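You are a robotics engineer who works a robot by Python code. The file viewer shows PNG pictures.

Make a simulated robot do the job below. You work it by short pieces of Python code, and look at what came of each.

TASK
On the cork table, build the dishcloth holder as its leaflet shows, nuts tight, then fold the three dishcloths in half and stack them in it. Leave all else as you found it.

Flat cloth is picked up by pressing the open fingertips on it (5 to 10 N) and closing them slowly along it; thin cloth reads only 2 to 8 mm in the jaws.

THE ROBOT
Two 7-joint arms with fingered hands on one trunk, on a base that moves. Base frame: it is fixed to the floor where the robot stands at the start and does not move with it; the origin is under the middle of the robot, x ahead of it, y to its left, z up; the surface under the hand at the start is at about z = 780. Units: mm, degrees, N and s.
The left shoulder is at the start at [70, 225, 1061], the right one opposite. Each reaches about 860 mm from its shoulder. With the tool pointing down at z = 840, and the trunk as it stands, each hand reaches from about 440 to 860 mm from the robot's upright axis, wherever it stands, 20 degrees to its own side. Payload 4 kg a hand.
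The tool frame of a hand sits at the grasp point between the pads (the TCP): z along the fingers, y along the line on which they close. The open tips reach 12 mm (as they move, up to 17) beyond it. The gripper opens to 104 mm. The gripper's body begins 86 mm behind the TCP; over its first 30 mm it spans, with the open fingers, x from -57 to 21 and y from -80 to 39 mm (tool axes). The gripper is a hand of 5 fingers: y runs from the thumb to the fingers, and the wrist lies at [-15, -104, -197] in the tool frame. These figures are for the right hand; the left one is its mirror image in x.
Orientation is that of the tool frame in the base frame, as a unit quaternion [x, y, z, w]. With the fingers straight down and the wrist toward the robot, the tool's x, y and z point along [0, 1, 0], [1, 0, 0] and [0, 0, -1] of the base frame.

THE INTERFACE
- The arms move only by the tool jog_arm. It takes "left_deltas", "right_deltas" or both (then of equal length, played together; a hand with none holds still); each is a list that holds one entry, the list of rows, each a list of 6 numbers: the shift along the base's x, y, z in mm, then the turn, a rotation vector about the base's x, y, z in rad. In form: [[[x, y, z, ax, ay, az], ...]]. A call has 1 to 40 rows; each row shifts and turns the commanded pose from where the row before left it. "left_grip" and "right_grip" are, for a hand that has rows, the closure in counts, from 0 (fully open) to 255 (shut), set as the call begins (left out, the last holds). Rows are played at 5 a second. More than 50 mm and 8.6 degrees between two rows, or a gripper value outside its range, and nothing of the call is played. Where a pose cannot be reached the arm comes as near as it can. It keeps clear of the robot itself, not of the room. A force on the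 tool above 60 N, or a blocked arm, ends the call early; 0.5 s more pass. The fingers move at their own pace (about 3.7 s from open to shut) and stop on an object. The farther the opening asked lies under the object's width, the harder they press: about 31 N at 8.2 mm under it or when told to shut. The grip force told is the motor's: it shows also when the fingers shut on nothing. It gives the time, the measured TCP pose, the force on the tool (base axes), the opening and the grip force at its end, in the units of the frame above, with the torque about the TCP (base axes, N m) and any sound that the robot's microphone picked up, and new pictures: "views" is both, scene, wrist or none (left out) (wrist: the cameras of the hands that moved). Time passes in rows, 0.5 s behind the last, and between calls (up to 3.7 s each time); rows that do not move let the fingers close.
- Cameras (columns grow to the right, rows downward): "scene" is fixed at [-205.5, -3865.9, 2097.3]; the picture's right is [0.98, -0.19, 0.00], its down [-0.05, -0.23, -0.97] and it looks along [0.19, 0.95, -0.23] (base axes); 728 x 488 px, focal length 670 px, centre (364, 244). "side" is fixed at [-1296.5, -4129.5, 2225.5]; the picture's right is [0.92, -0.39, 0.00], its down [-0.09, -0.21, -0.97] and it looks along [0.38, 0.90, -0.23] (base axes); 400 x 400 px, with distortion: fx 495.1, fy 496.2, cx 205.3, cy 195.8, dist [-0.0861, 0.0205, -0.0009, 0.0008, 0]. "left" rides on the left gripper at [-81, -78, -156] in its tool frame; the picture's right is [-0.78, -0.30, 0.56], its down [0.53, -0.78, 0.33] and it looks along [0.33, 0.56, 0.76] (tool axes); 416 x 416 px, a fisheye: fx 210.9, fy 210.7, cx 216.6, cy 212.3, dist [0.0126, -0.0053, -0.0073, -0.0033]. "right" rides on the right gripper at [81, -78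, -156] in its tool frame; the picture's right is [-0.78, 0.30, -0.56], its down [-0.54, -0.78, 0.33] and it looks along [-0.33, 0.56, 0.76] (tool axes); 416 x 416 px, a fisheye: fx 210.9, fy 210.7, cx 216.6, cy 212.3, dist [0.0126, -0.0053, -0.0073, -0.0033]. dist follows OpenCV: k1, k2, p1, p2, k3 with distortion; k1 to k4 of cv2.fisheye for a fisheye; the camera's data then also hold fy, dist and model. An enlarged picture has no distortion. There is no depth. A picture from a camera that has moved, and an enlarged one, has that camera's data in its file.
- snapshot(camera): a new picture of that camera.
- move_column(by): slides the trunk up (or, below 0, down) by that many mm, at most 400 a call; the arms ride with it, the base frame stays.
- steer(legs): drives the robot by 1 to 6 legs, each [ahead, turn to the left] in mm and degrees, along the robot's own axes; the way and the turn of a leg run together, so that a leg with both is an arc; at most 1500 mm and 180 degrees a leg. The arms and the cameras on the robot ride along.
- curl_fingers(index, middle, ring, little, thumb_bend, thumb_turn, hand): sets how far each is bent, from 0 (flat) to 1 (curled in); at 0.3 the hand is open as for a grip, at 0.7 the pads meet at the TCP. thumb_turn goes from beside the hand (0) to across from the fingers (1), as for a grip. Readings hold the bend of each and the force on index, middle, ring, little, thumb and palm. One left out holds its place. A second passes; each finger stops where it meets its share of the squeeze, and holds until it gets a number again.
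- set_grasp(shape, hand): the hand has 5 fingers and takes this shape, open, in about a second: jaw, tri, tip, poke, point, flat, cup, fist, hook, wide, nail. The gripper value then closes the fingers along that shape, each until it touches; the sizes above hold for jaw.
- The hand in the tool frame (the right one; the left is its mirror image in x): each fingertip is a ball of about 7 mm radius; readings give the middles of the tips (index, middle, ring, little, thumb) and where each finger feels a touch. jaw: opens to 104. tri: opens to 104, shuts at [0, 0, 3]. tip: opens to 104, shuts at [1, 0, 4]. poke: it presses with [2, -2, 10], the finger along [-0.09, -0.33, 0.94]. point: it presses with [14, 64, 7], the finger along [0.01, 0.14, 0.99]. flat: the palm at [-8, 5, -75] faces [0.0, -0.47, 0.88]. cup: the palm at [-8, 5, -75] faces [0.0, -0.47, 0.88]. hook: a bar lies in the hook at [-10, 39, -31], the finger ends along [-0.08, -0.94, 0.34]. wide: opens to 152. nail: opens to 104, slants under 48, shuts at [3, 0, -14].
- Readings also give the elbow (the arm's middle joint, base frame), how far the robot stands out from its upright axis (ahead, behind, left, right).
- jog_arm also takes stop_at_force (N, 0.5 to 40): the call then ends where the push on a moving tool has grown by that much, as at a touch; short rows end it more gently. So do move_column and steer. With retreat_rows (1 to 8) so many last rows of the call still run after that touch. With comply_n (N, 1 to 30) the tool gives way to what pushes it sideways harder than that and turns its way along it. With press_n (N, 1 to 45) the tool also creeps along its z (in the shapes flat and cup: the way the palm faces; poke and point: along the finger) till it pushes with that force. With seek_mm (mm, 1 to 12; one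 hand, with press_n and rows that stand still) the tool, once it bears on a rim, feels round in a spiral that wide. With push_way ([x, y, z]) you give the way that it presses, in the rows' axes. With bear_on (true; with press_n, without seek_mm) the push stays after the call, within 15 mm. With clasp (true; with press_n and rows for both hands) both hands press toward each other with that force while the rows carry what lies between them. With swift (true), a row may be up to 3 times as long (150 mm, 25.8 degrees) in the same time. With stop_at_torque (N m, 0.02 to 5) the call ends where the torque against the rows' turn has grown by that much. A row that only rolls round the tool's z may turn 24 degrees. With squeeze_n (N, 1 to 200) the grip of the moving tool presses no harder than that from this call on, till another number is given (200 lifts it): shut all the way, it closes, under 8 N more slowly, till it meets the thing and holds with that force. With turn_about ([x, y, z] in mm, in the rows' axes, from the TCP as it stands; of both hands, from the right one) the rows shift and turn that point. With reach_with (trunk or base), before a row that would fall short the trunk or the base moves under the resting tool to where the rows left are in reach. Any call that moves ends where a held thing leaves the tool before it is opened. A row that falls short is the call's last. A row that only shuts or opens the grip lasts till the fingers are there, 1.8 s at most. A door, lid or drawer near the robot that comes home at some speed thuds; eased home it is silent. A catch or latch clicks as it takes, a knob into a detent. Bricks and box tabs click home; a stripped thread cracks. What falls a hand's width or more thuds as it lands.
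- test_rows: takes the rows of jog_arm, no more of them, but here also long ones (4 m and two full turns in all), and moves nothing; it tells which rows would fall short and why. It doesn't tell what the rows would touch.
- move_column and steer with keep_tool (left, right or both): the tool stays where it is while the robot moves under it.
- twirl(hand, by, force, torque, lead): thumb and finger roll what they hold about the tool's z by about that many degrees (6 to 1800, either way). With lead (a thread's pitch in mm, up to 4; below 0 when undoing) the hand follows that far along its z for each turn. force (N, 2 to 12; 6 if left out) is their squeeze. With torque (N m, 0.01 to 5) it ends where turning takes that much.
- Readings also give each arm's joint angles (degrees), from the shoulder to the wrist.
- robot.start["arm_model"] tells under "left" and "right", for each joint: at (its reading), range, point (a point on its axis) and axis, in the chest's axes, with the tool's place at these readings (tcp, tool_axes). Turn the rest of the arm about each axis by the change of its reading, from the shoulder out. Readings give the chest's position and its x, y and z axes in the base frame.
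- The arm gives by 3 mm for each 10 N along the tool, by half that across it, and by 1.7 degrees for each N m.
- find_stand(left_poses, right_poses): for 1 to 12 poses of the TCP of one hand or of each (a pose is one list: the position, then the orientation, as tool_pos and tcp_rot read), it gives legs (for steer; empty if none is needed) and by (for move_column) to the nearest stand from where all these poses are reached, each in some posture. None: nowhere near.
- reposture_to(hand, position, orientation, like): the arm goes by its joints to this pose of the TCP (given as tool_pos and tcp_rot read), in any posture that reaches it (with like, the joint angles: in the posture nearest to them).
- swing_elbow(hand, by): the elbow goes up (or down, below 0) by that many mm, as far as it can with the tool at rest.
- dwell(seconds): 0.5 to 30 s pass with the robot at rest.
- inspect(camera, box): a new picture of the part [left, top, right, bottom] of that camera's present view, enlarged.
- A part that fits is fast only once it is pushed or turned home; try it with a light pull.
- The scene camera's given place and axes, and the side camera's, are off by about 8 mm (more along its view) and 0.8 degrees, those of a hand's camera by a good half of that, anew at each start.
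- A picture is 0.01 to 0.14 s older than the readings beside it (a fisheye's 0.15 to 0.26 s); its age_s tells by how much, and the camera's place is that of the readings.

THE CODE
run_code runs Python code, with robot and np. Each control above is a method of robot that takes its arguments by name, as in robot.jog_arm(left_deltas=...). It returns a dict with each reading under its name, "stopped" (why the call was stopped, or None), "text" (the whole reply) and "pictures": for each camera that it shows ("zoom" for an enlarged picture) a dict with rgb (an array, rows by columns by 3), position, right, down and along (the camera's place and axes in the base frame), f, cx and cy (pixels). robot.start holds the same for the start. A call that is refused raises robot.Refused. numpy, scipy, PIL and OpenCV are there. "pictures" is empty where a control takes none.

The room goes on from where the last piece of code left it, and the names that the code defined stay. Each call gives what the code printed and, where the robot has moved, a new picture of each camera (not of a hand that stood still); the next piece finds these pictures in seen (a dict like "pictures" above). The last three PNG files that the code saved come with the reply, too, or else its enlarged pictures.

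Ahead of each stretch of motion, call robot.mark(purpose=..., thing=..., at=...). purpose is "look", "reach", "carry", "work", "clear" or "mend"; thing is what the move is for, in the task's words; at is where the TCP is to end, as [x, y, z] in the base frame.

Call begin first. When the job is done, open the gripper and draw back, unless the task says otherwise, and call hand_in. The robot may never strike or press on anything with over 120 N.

Request:
begin()

```text
The code runs in /workdir/runs/start0.
time_s: 0.0
left_tool_pos: [322.5, 467.4, 946.8]
left_tcp_rot: [0.707, 0.707, 0.0, 0.0]
left_wrist_force: [0.0, 0.0, 0.0]
left_ft_torque: [0.0, 0.0, 0.0]
left_finger_gap: 103.6
left_grasp_force: 0.0
left_shape: jaw
left_bend: [0.3, 0.3, 0.3, 0.3, 0.3, 0.97]
left_finger forces: [0.0, 0.1, 0.0, 0.0, 0.0, 0.0]
left_fingertips: [[-6.2, 57.9, 2.9], [11.0, 59.3, 4.2], [28.6, 60.4, 0.3], [43.1, 57.2, -18.3], [-0.3, -59.3, 1.6]]
left_joint angles: [65.0, 126.8, -59.5, 129.9, 102.4, -51.4, 8.7]
left_elbow: [-92.0, 500.0, 1148.0]
right_tool_pos: [433.7, 80.6, 968.2]
right_tcp_rot: [0.708, 0.706, 0.0, 0.0]
right_wrist_force: [0.0, 0.0, 0.0]
right_ft_torque: [0.0, 0.0, 0.0]
right_finger_gap: 103.6
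right_grasp_force: 0.0
right_shape: jaw
right_bend: [0.3, 0.3, 0.3, 0.3, 0.3, 0.97]
right_finger forces: [0.0, 0.1, 0.0, 0.0, 0.0, 0.1]
right_fingertips: [[6.1, 58.4, 2.3], [-10.8, 59.5, 4.4], [-28.0, 59.0, 0.0], [-43.4, 57.1, -18.8], [0.2, -59.1, 2.0]]
right_joint angles: [108.9, 6.2, -87.3, 109.4, -106.8, 96.5, -78.1]
right_elbow: [382.0, -241.0, 1169.0]
trunk travel left (down, up): [-556.0, 384.0]
robot x, y, heading: [-0.9, 0.4, 0.1]
stands out: [510.0, 270.0, 570.0, 310.0]
chest position: [0.1, 0.3, 1061.3]
chest axes: [[1.0, 0.0, -0.0001], [0.0, 1.0, -0.0002], [0.0001, 0.0002, 1.0]]
at 0 s; pictures: scene, right, left, side
```

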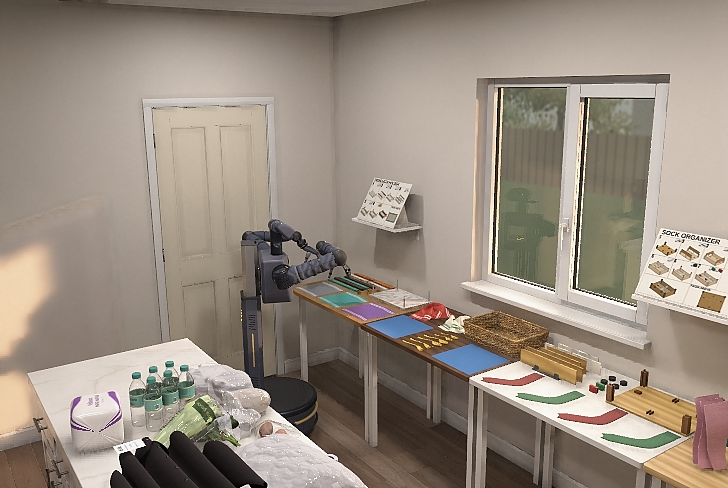

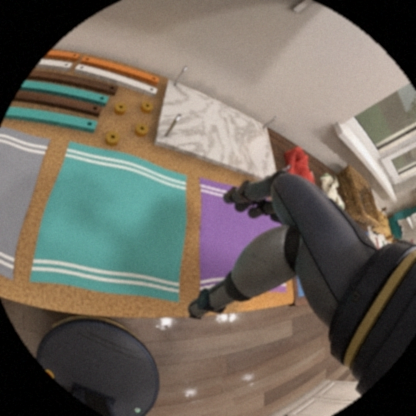

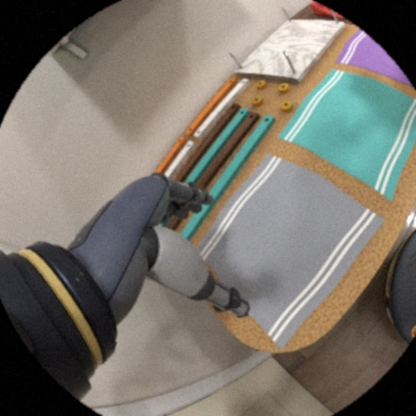

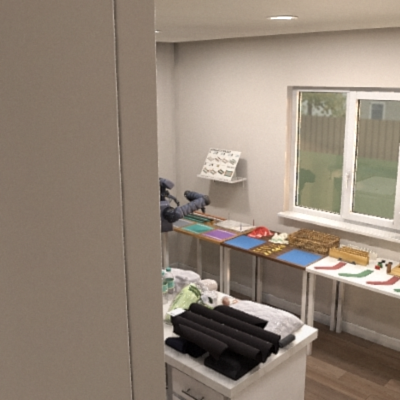

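```python
from PIL import Image
import os
print(os.getcwd())
r=robot.inspect(camera="scene", box=[350,170,425,235])
Image.fromarray(r['pictures']['zoom']['rgb']).save('a.png')
print({k:v for k,v in r['pictures']['zoom'].items() if k!='rgb'}, r['pictures']['zoom']['rgb'].shape)
r=robot.inspect(camera="scene", box=[285,255,445,335])
Image.fromarray(r['pictures']['zoom']['rgb']).save('b.png')
print(robot.start.keys())
print(robot.start['arm_model'])
for c in robot.start['pictures']:
    print(c,{k:v for k,v in robot.start['pictures'][c].items() if k!='rgb'})
```

```text
/workdir/runs/start0
{'position': array([ -205.5, -3865.9,  2097.3]), 'right': array([ 0.981 , -0.1939,  0.    ]), 'down': array([-0.0452, -0.2287, -0.9725]), 'along': array([ 0.1885,  0.954 , -0.2331]), 'f': 5033.0, 'cx': 187.6, 'cy': 555.6, 'age_s': 0.016} (488, 728, 3)
dict_keys(['stopped', 'text', 'time_s', 'left_tool_pos', 'left_tcp_rot', 'left_wrist_force', 'left_ft_torque', 'left_finger_gap', 'left_grasp_force', 'left_shape', 'left_bend', 'left_finger forces', 'left_fingertips', 'left_joint angles', 'left_elbow', 'right_tool_pos', 'right_tcp_rot', 'right_wrist_force', 'right_ft_torque', 'right_finger_gap', 'right_grasp_force', 'right_shape', 'right_bend', 'right_finger forces', 'right_fingertips', 'right_joint angles', 'right_elbow', 'trunk travel left (down, up)', 'robot x, y, heading', 'stands out', 'chest position', 'chest axes', 'pictures', 'arm_model'])
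{'left': {'at': [65.01, 126.77, -59.48, 129.87, 102.38, -51.42, 8.68], 'range': [[-66.0, 170.0], [-23.0, 147.0], [-147.0, 147.0], [2.0, 144.0], [-164.0, 164.0], [-115.0, 115.0], [-172.0, 172.0]], 'point': [[69.9, 154.8, 0.1], [69.9, 224.8, 0.1], [16.2, 304.1, 25.2], [-92.4, 499.4, 87.0], [8.5, 506.6, 89.8], [217.7, 481.8, 83.0], [250.9, 481.9, 39.1]], 'axis': [[0.0, -1.0, -0.0002], [0.4224, -0.0002, 0.9064], [0.5426, -0.801, -0.253], [0.0049, 0.3042, -0.9526], [-0.9925, 0.1177, 0.0325], [-0.1202, -0.9885, -0.0913], [-0.6022, -0.0005, 0.7984]], 'slides': [False, False, False, False, False, False, False], 'tcp': [322.3, 466.9, -114.2], 'tool_axes': [[-0.0003, 1.0, 0.0004], [1.0, 0.0003, 0.0004], [0.0004, 0.0004, -1.0]]}, 'right': {'at': [108.87, 6.17, -87.34, 109.36, -106.85, 96.5, -78.15], 'range': [[-66.0, 170.0], [-23.0, 147.0], [-147.0, 147.0], [2.0, 144.0], [-164.0, 164.0], [-115.0, 115.0], [-172.0, 172.0]], 'point': [[69.9, -155.2, 0.0], [69.9, -225.2, 0.0], [163.0, -235.9, 31.9], [382.1, -240.8, 107.7], [377.5, -139.8, 111.1], [329.0, 65.2, 104.3], [362.1, 65.2, 60.4]], 'axis': [[0.0, -1.0, -0.0002], [0.3235, 0.0002, -0.9462], [0.9407, -0.1075, 0.3216], [-0.3279, -0.0463, 0.9436], [-0.2303, 0.9726, -0.0323], [-0.7819, -0.2046, -0.5889], [0.6017, -0.0005, -0.7987]], 'slides': [False, False, False, False, False, False, False], 'tcp': [433.4, 80.2, -92.9], 'tool_axes': [[0.0009, 1.0, 0.0001], [1.0, -0.0009, -0.0001], [-0.0001, 0.0001, -1.0]]}}
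scene {'position': array([ -205.5, -3865.9,  2097.3]), 'right': array([ 0.981 , -0.1939,  0.    ]), 'down': array([-0.0452, -0.2287, -0.9725]), 'along': array([ 0.1885,  0.954 , -0.2331]), 'f': 670.4, 'cx': 364.0, 'cy': 244.0, 'age_s': 0.016}
right {'position': array([ 356.9,  162.4, 1124.6]), 'right': array([ 0.2957, -0.7764,  0.5566]), 'down': array([-0.7773, -0.5342, -0.3322]), 'along': array([ 0.5553, -0.3344, -0.7614]), 'f': 210.9, 'cx': 216.6, 'cy': 212.3, 'fy': 210.7, 'dist': array([ 0.0126, -0.0053, -0.0073, -0.0033]), 'model': 'fisheye', 'age_s': 0.226}
left {'position': array([ 244.4,  386. , 1101.5]), 'right': array([-0.2955, -0.776 , -0.5572]), 'down': array([-0.777 ,  0.5345, -0.3324]), 'along': array([ 0.5558,  0.3346, -0.7609]), 'f': 210.9, 'cx': 216.6, 'cy': 212.3, 'fy': 210.7, 'dist': array([ 0.0126, -0.0053, -0.0073, -0.0033]), 'model': 'fisheye', 'age_s': 0.161}
side {'position': array([-1296.5, -4129.5,  2225.5]), 'right': array([ 0.9209, -0.3899,  0.    ]), 'down': array([-0.0897, -0.212 , -0.9731]), 'along': array([ 0.3794,  0.8961, -0.2302]), 'f': 495.1, 'cx': 205.3, 'cy': 195.8, 'fy': 496.2, 'dist': array([-0.0861,  0.0205, -0.0009,  0.0008,  0.    ]), 'model': 'radial', 'age_s': 0.03}
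at 0 s; pictures: a.png, b.png
```

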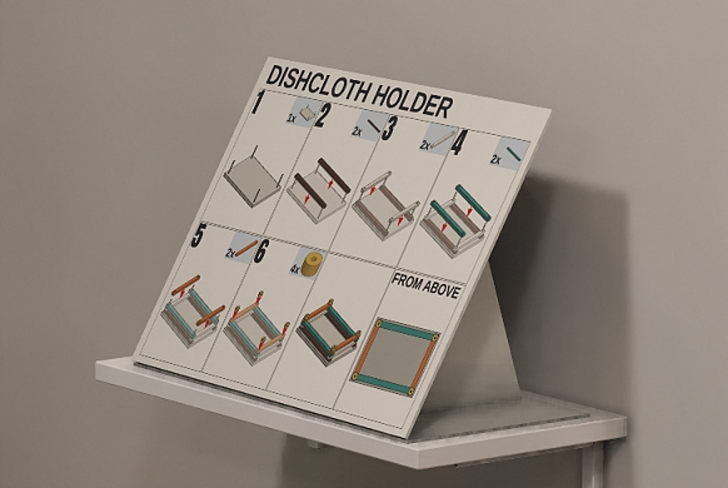

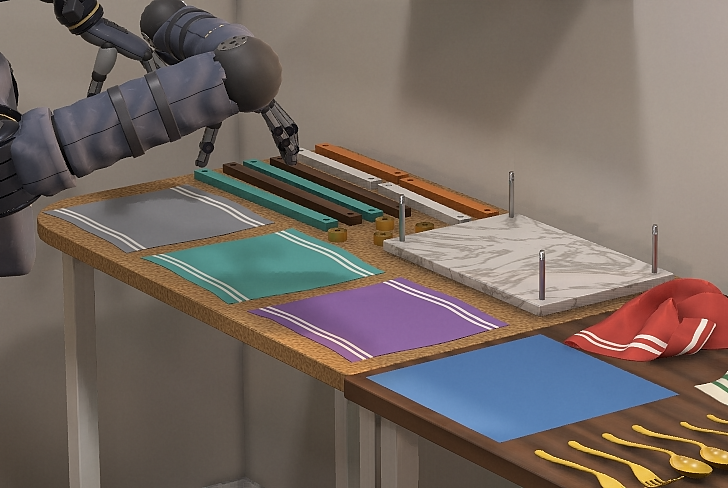

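```python
import cv2
def zoom(cam,box,name=None):
    r=robot.inspect(camera=cam, box=box)
    p=r['pictures']['zoom']
    if name: Image.fromarray(p['rgb']).save(name)
    return p
p=zoom('scene',[360,176,414,228])
im=p['rgb']
Image.fromarray(im).resize((im.shape[1]*2,im.shape[0]*2),Image.LANCZOS).save('a.png')
pr=zoom('right',[0,30,210,190],'b.png')
pl=zoom('left',[140,0,360,220],'c.png')
print(pr['rgb'].shape,{k:v for k,v in pr.items() if k!='rgb'})
```

```text
(416, 416, 3) {'position': array([ 356.9,  162.4, 1124.6]), 'right': array([ 0.2957, -0.7764,  0.5566]), 'down': array([-0.7773, -0.5342, -0.3322]), 'along': array([ 0.5553, -0.3344, -0.7614]), 'f': 196.9, 'cx': 422.0, 'cy': 422.0, 'age_s': 0.226}
at 0 s; pictures: a.png, b.png, c.png
```

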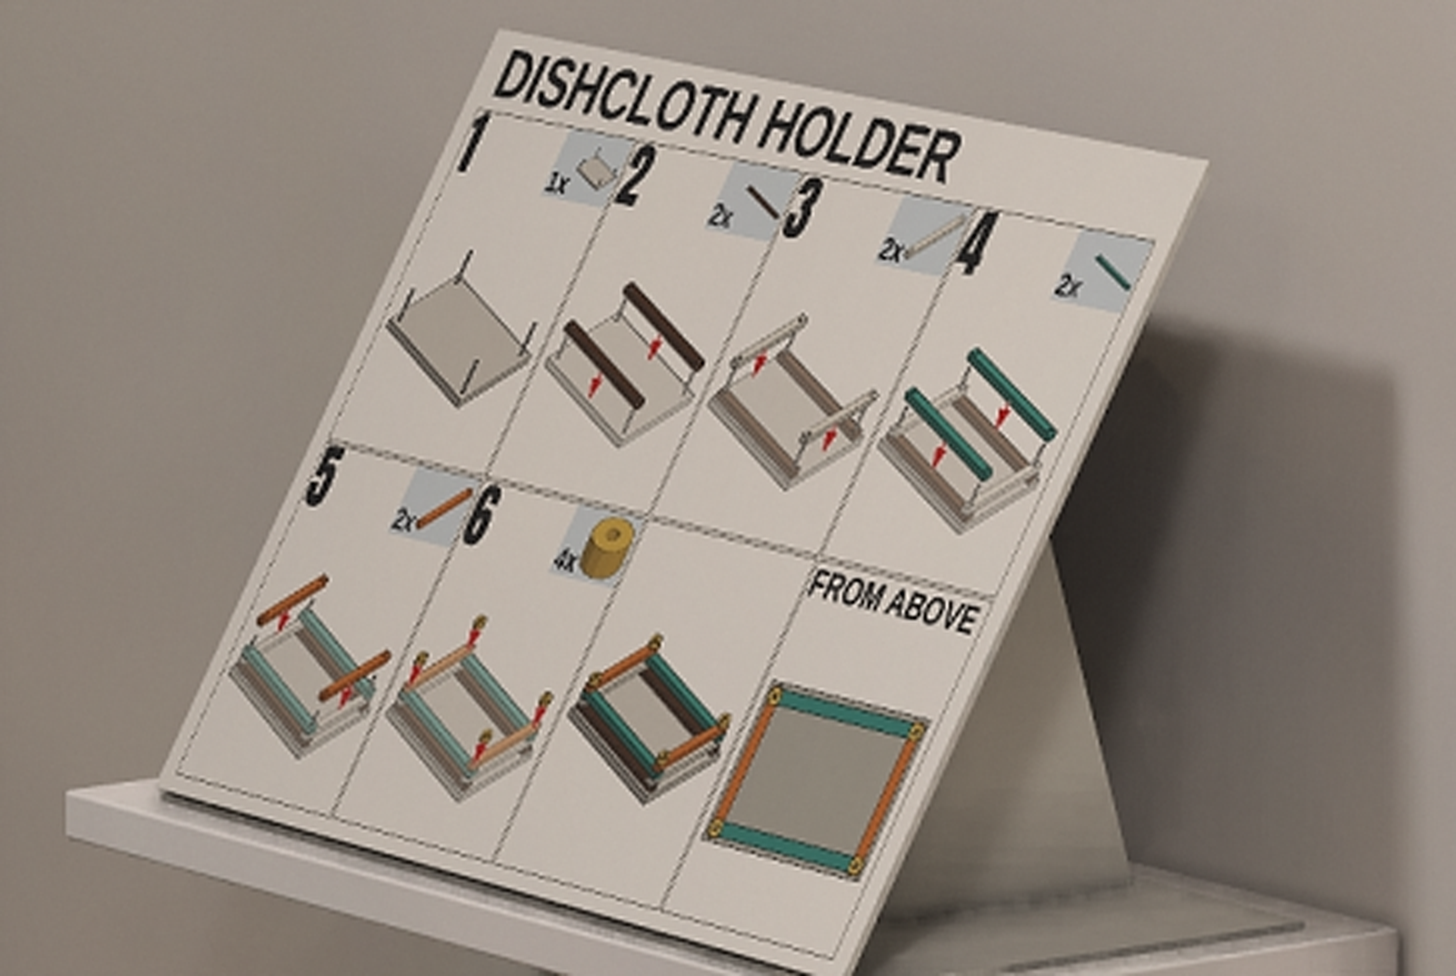

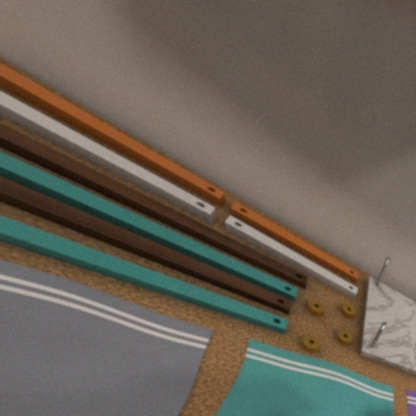

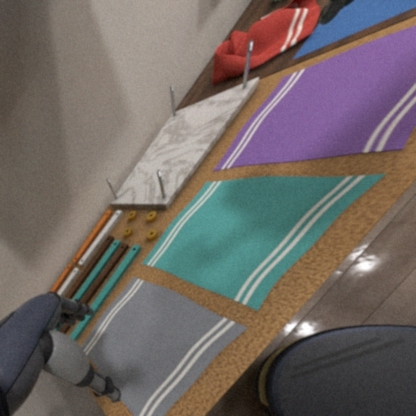

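```python
from scipy.spatial.transform import Rotation as Rot
from scipy.optimize import least_squares
def camR(p):
    R=np.array([p['right'],p['down'],p['along']],float)
    U,S,Vt=np.linalg.svd(R); return U@Vt
def proj(p,X):
    X=np.asarray(X,float); sh=X.shape[:-1]
    Xc=(X.reshape(-1,3)-np.array(p['position']))@camR(p).T
    f=p['f']; fy=p.get('fy',f)
    m=p.get('model')
    if m=='fisheye':
        r=np.hypot(Xc[:,0],Xc[:,1])+1e-12
        th=np.arctan2(r,Xc[:,2]); k=p['dist']
        td=th*(1+k[0]*th**2+k[1]*th**4+k[2]*th**6+k[3]*th**8)
        u=f*td*Xc[:,0]/r+p['cx']; v=fy*td*Xc[:,1]/r+p['cy']
        u[th>1.35]=-1000
    else:
        x=Xc[:,0]/Xc[:,2]; y=Xc[:,1]/Xc[:,2]
        if m=='radial':
            k1,k2,p1,p2,k3=p['dist']; r2=x*x+y*y; s=1+k1*r2+k2*r2*r2+k3*r2**3
            x,y=x*s+2*p1*x*y+p2*(r2+2*x*x), y*s+p1*(r2+2*y*y)+2*p2*x*y
        u=f*x+p['cx']; v=fy*y+p['cy']
        u[Xc[:,2]<=0]=-1000
    return np.stack([u,v],-1).reshape(*sh,2)
def ray(p,uv):
    f=p['f']; fy=p.get('fy',f)
    x=(uv[0]-p['cx'])/f; y=(uv[1]-p['cy'])/fy
    if p.get('model')=='fisheye':
        td=np.hypot(x,y)+1e-12; th=td; k=p['dist']
        for i in range(30):
            th=td/(1+k[0]*th**2+k[1]*th**4+k[2]*th**6+k[3]*th**8)
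        d=np.array([np.sin(th)*x/td,np.sin(th)*y/td,np.cos(th)])
    else:
        d=np.array([x,y,1.0]); d/=np.linalg.norm(d)
    return camR(p).T@d
def onz(p,uv,z):
    d=ray(p,uv); o=np.array(p['position'],float)
    return o+d*(z-o[2])/d[2]
def tri(obs):
    A=np.zeros((3,3)); b=np.zeros(3)
    for p,uv in obs:
        d=ray(p,uv); M=np.eye(3)-np.outer(d,d); A+=M; b+=M@np.array(p['position'],float)
    X=np.linalg.solve(A,b)
    return X,[np.round(proj(p,X)-np.array(uv),1) for p,uv in obs]
def ortho(p,z,xr,yr,s=1.0,grid=50,name=None):
    # picture: up = +x, left = +y
    xs=np.arange(xr[1],xr[0],-1/s); ys=np.arange(yr[1],yr[0],-1/s)
    Y,X=np.meshgrid(ys,xs)
    uv=proj(p,np.stack([X,Y,np.full_like(X,z)],-1)).astype(np.float32)
    im=cv2.remap(np.ascontiguousarray(p['rgb']),uv[...,0],uv[...,1],cv2.INTER_CUBIC)
    if grid:
        ov=im.copy()
        for x in np.arange(np.ceil(xr[0]/grid)*grid,xr[1],grid):
            r=int(round((xr[1]-x)*s)); cv2.line(ov,(0,r),(im.shape[1],r),(255,255,0),1)
        for y in np.arange(np.ceil(yr[0]/grid)*grid,yr[1],grid):
            c=int(round((yr[1]-y)*s)); cv2.line(ov,(c,0),(c,im.shape[0]),(255,255,0),1)
        im=cv2.addWeighted(im,0.75,ov,0.25,0)
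        for x in np.arange(np.ceil(xr[0]/grid)*grid,xr[1],grid):
            r=int(round((xr[1]-x)*s)); cv2.putText(im,str(int(x)),(0,r-2),0,0.35,(255,255,255),1)
        for y in np.arange(np.ceil(yr[0]/grid)*grid,yr[1],grid):
            c=int(round((yr[1]-y)*s)); cv2.putText(im,str(int(y)),(c+2,10),0,0.35,(255,255,255),1)
    if name: Image.fromarray(im).save(name)
    return im
S=robot.start['pictures']
ortho(S['right'],780,(250,950),(-500,750),1.1,name='a.png')
ortho(S['left'],780,(250,950),(-500,750),1.1,name='b.png')
pz=zoom('scene',[285,255,445,335])
ortho(pz,780,(250,950),(-500,750),1.1,name='c.png');
```

```text
at 0 s; pictures: a.png, b.png, c.png
```

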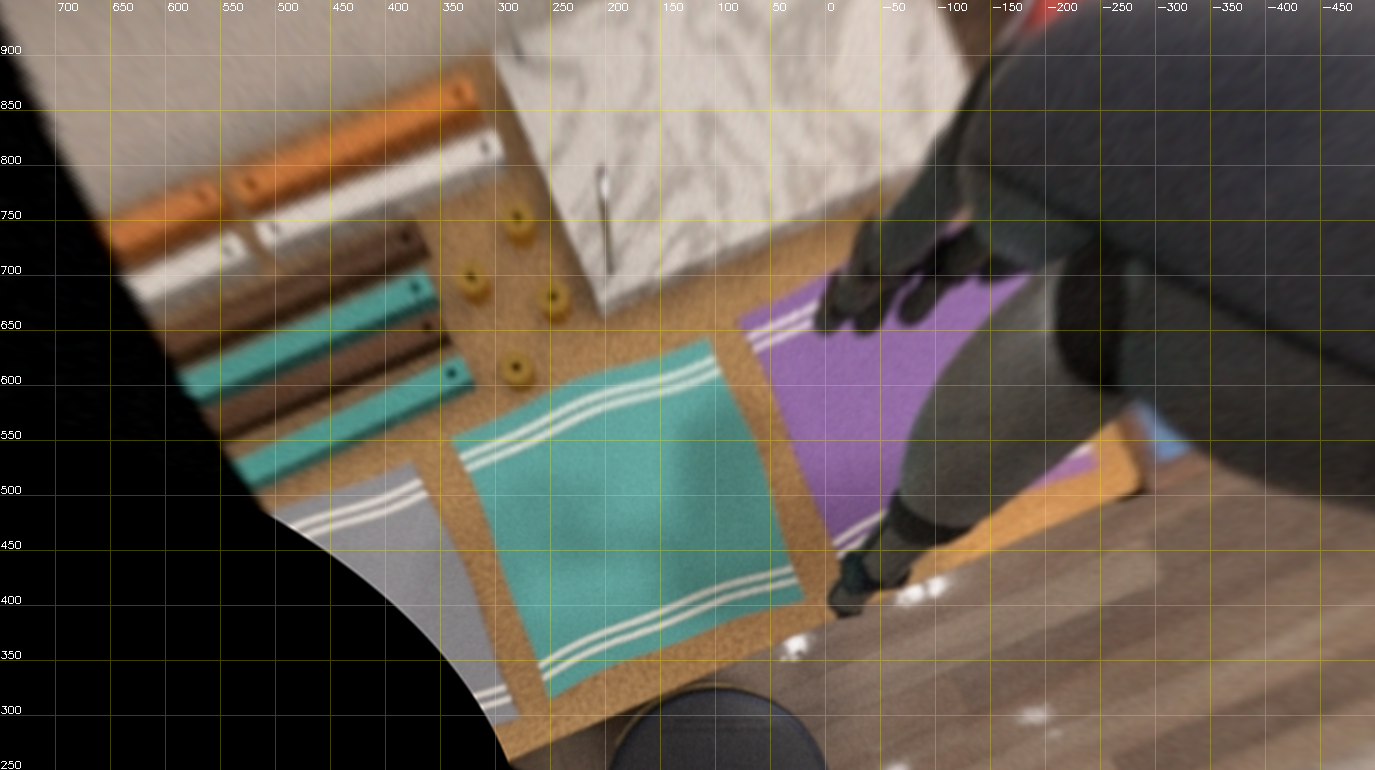

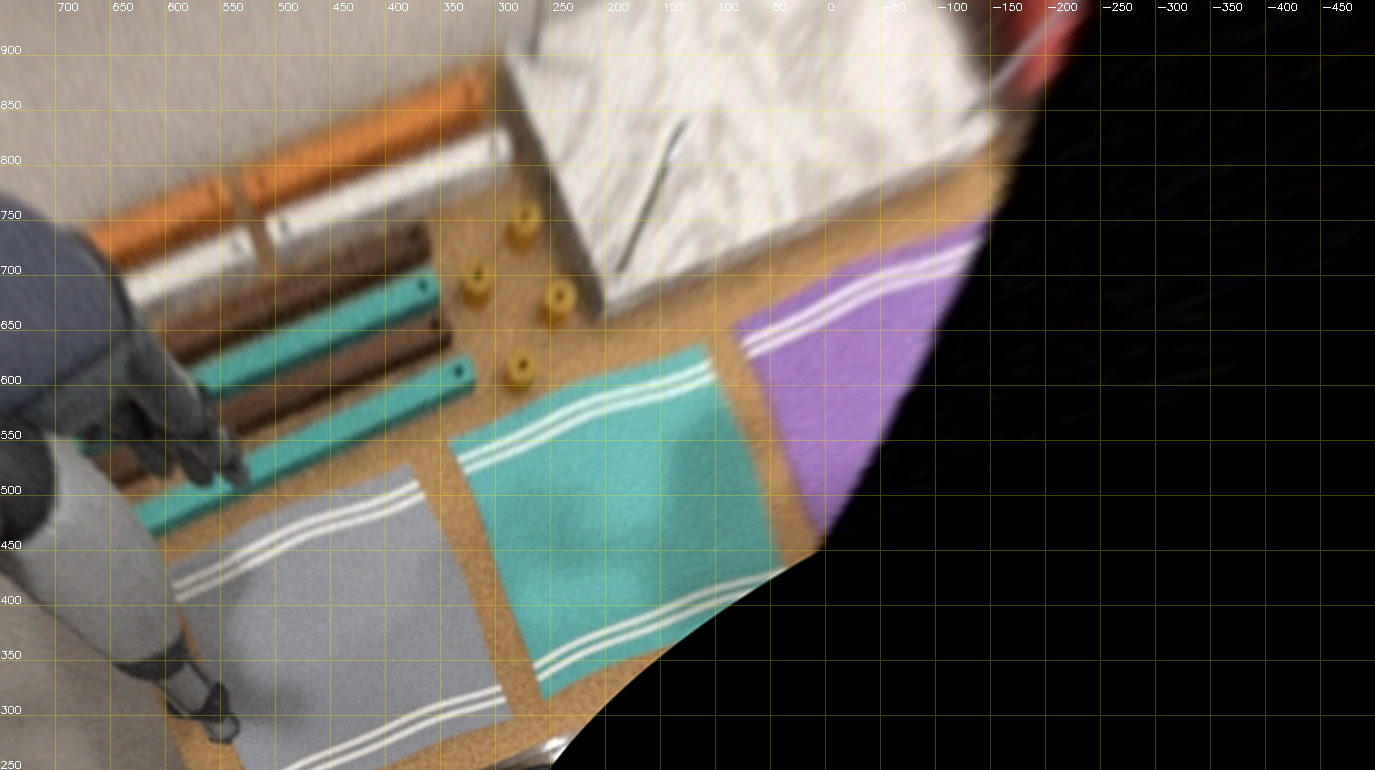

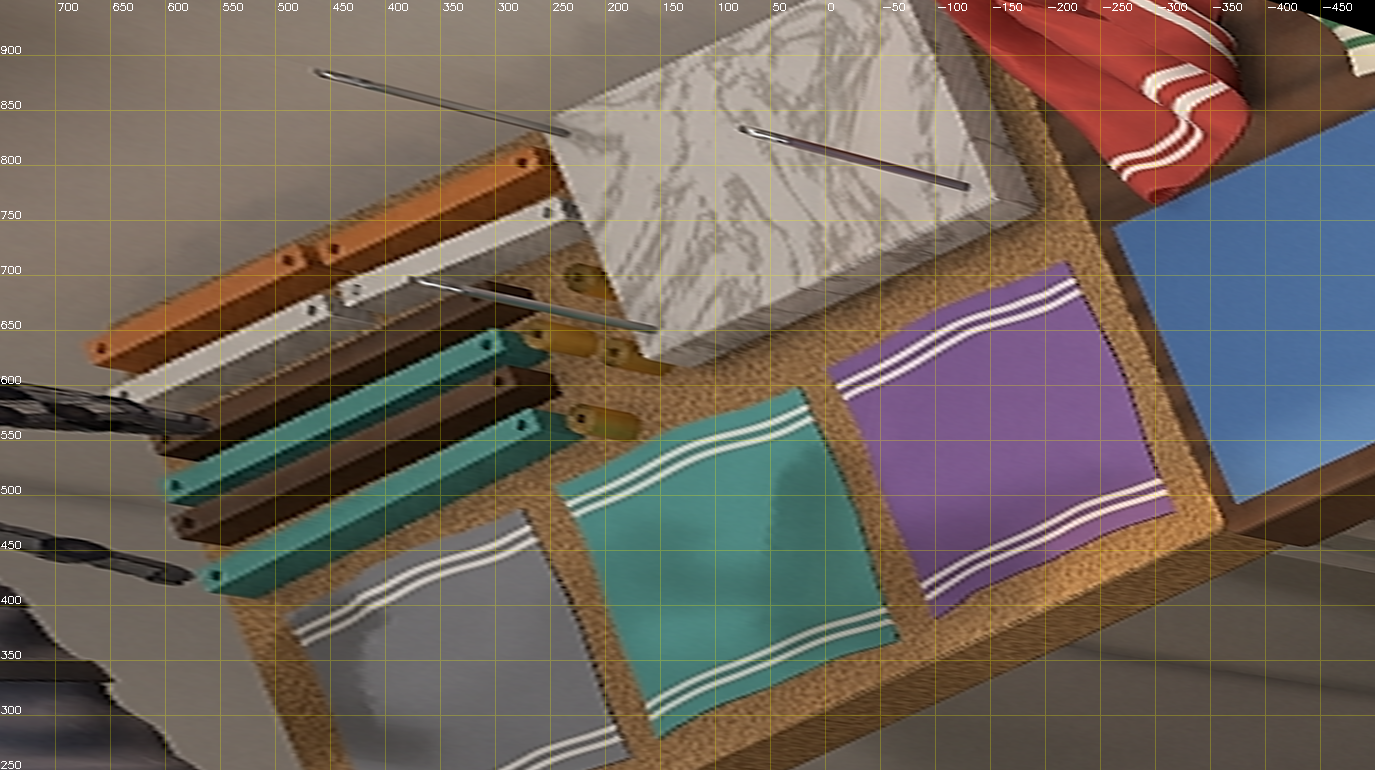

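```python
def save(im,name,k=1):
    I=Image.fromarray(np.ascontiguousarray(im))
    if k!=1: I=I.resize((int(I.width*k),int(I.height*k)),Image.LANCZOS)
    I.save(name)
z1=zoom('scene',[350,280,440,325]); save(z1['rgb'],'a.png',2)
z2=zoom('scene',[315,268,400,315]); save(z2['rgb'],'b.png',2)
z3=zoom('scene',[200,200,440,460]); save(z3['rgb'],'c.png',2)
```

```text
at 0 s; pictures: a.png, b.png, c.png
```

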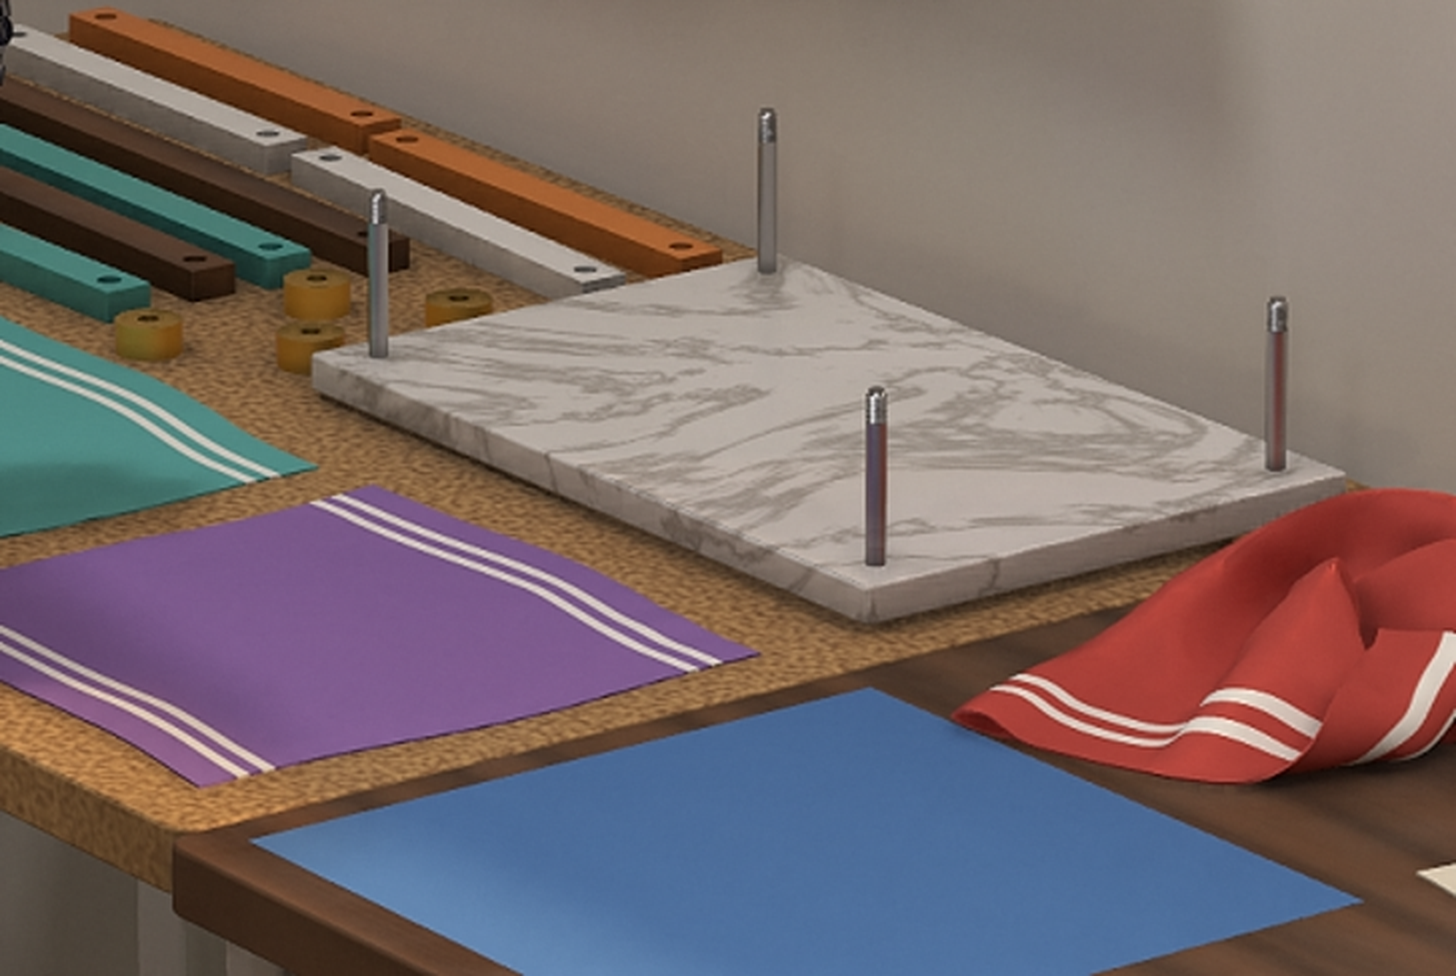

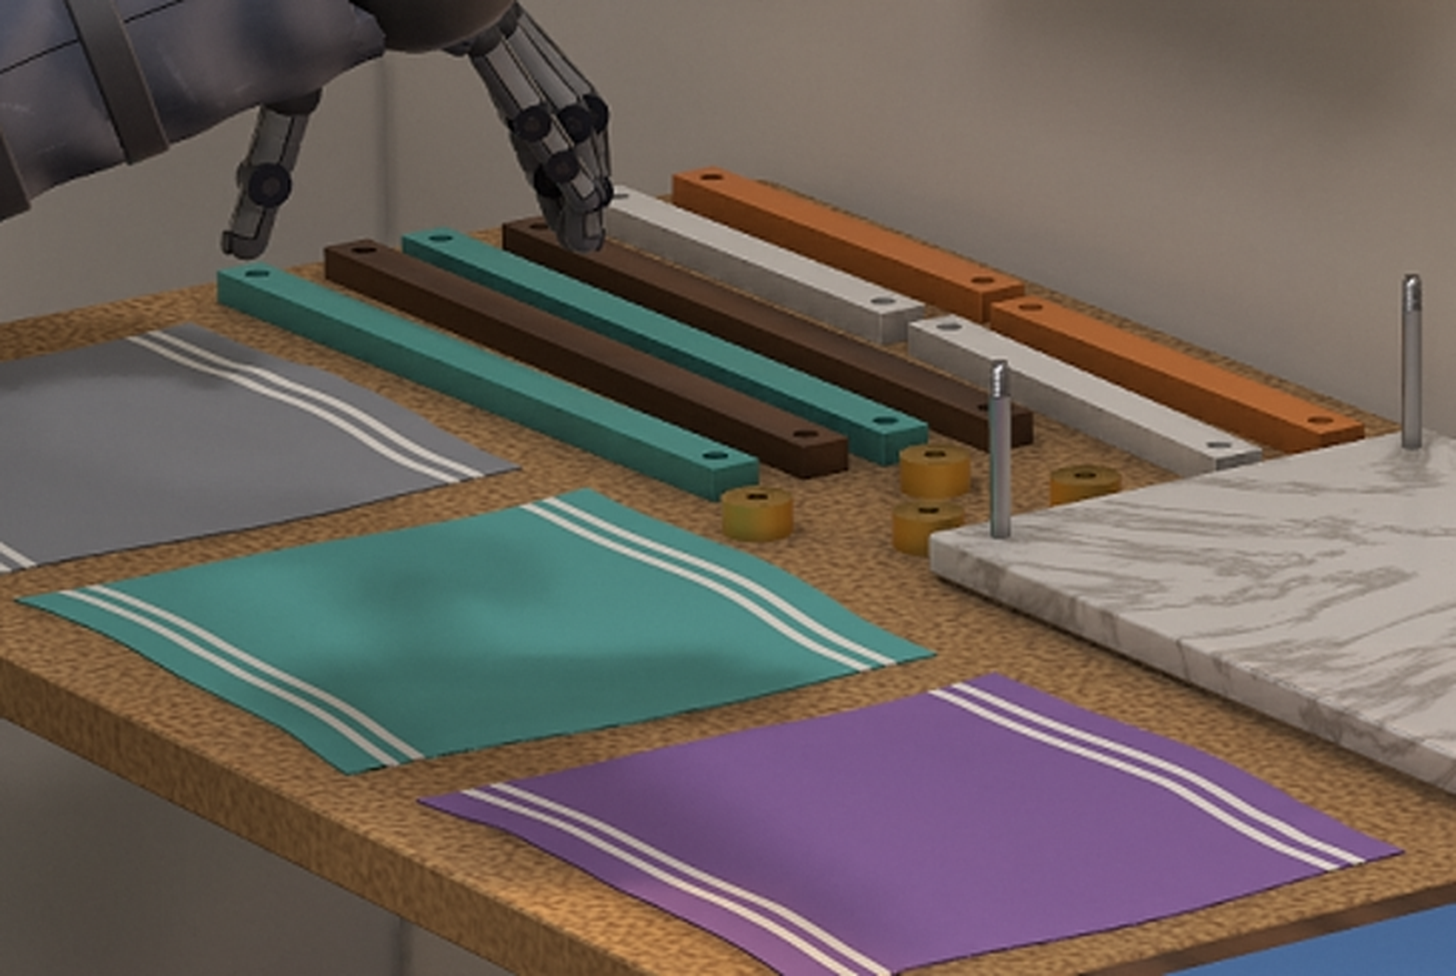

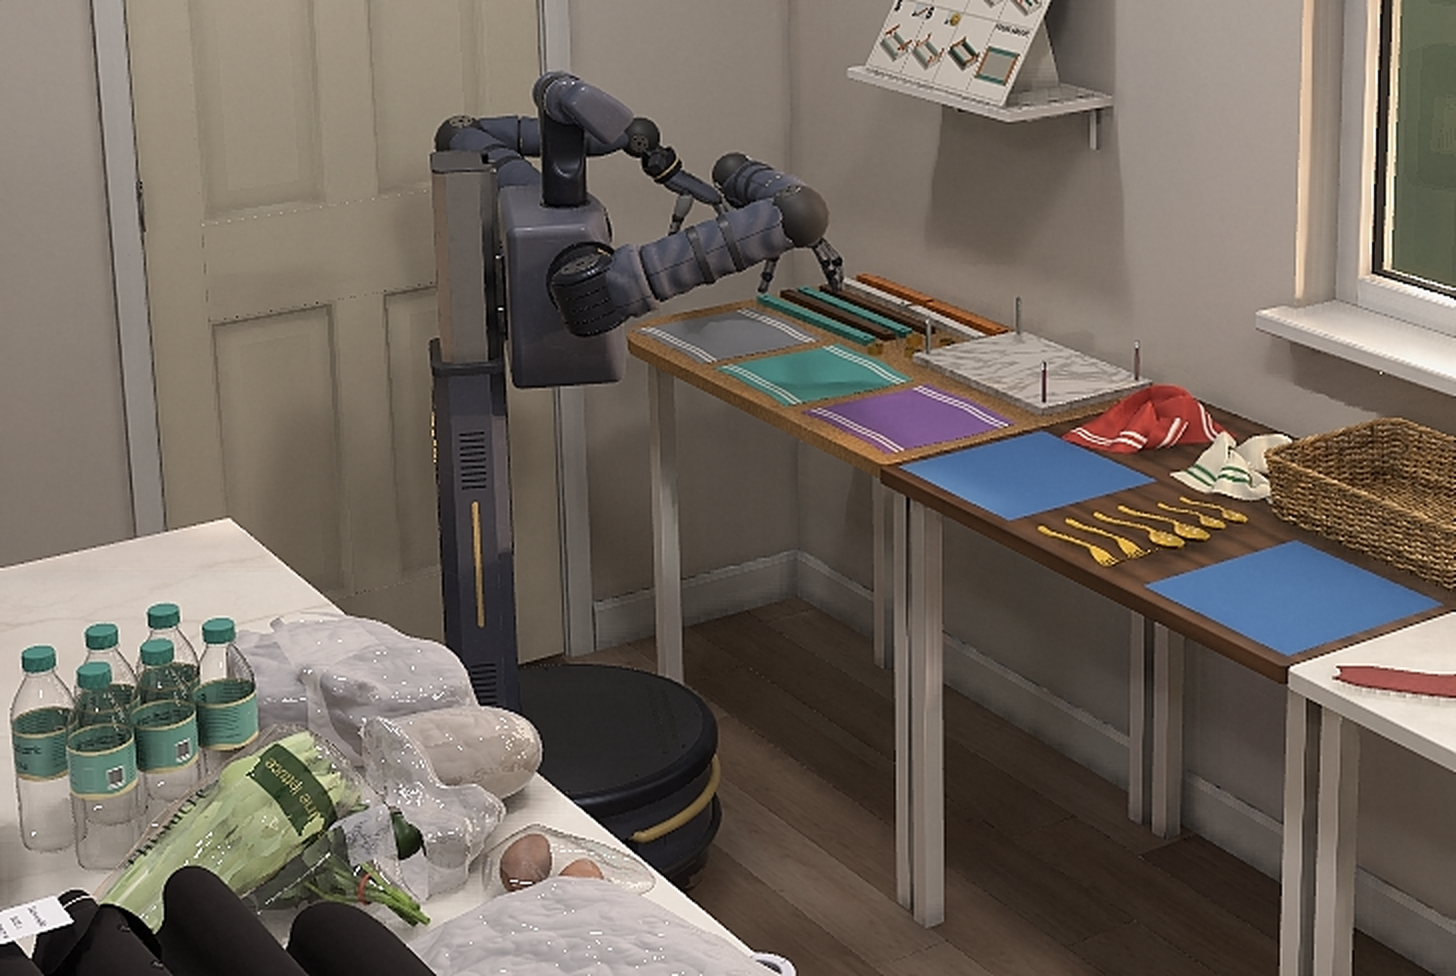

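```python
def snap(cam): return robot.snapshot(camera=cam)['pictures'][cam]
def zat(cam,X,half=35,base=None):
    base=base or snap(cam)
    u,v=proj(base,np.array(X,float))
    H,W=base['rgb'].shape[:2]
    box=[int(max(0,u-half)),int(max(0,v-half)),int(min(W,u+half)),int(min(H,v+half))]
    return zoom(cam,box)
R0=snap('right'); L0=snap('left')
zr1=zat('right',[670,310,790],45,R0); zl1=zat('left',[670,310,790],45,L0)
zr2=zat('right',[780,200,830],50,R0); zl2=zat('left',[780,200,830],50,L0)
zr3=zat('right',[800,-90,830],45,R0); zl3=zat('left',[800,-90,830],35,L0)
save(np.hstack([zr1['rgb'],zl1['rgb']]),'a.png',2)
save(np.hstack([zr2['rgb'],zl2['rgb']]),'b.png',2)
save(np.hstack([zr3['rgb'],zl3['rgb']]),'c.png',2)
for z in (zr1,zl1,zr2,zl2,zr3,zl3): print(z['f'],z['cx'],z['cy'],z['along'])
```

```text
540.9 561.9 564.4 [ 0.5553 -0.3344 -0.7614]
618.7 32.8 620.2 [ 0.5558  0.3346 -0.7609]
586.5 318.9 582.8 [ 0.5553 -0.3344 -0.7614]
194.7 -1.6 417.2 [ 0.5558  0.3346 -0.7609]
823.3 -56.5 395.5 [ 0.5553 -0.3344 -0.7614]
255.7 -132.6 548.2 [ 0.5558  0.3346 -0.7609]
at 0 s; pictures: a.png, b.png, c.png
```

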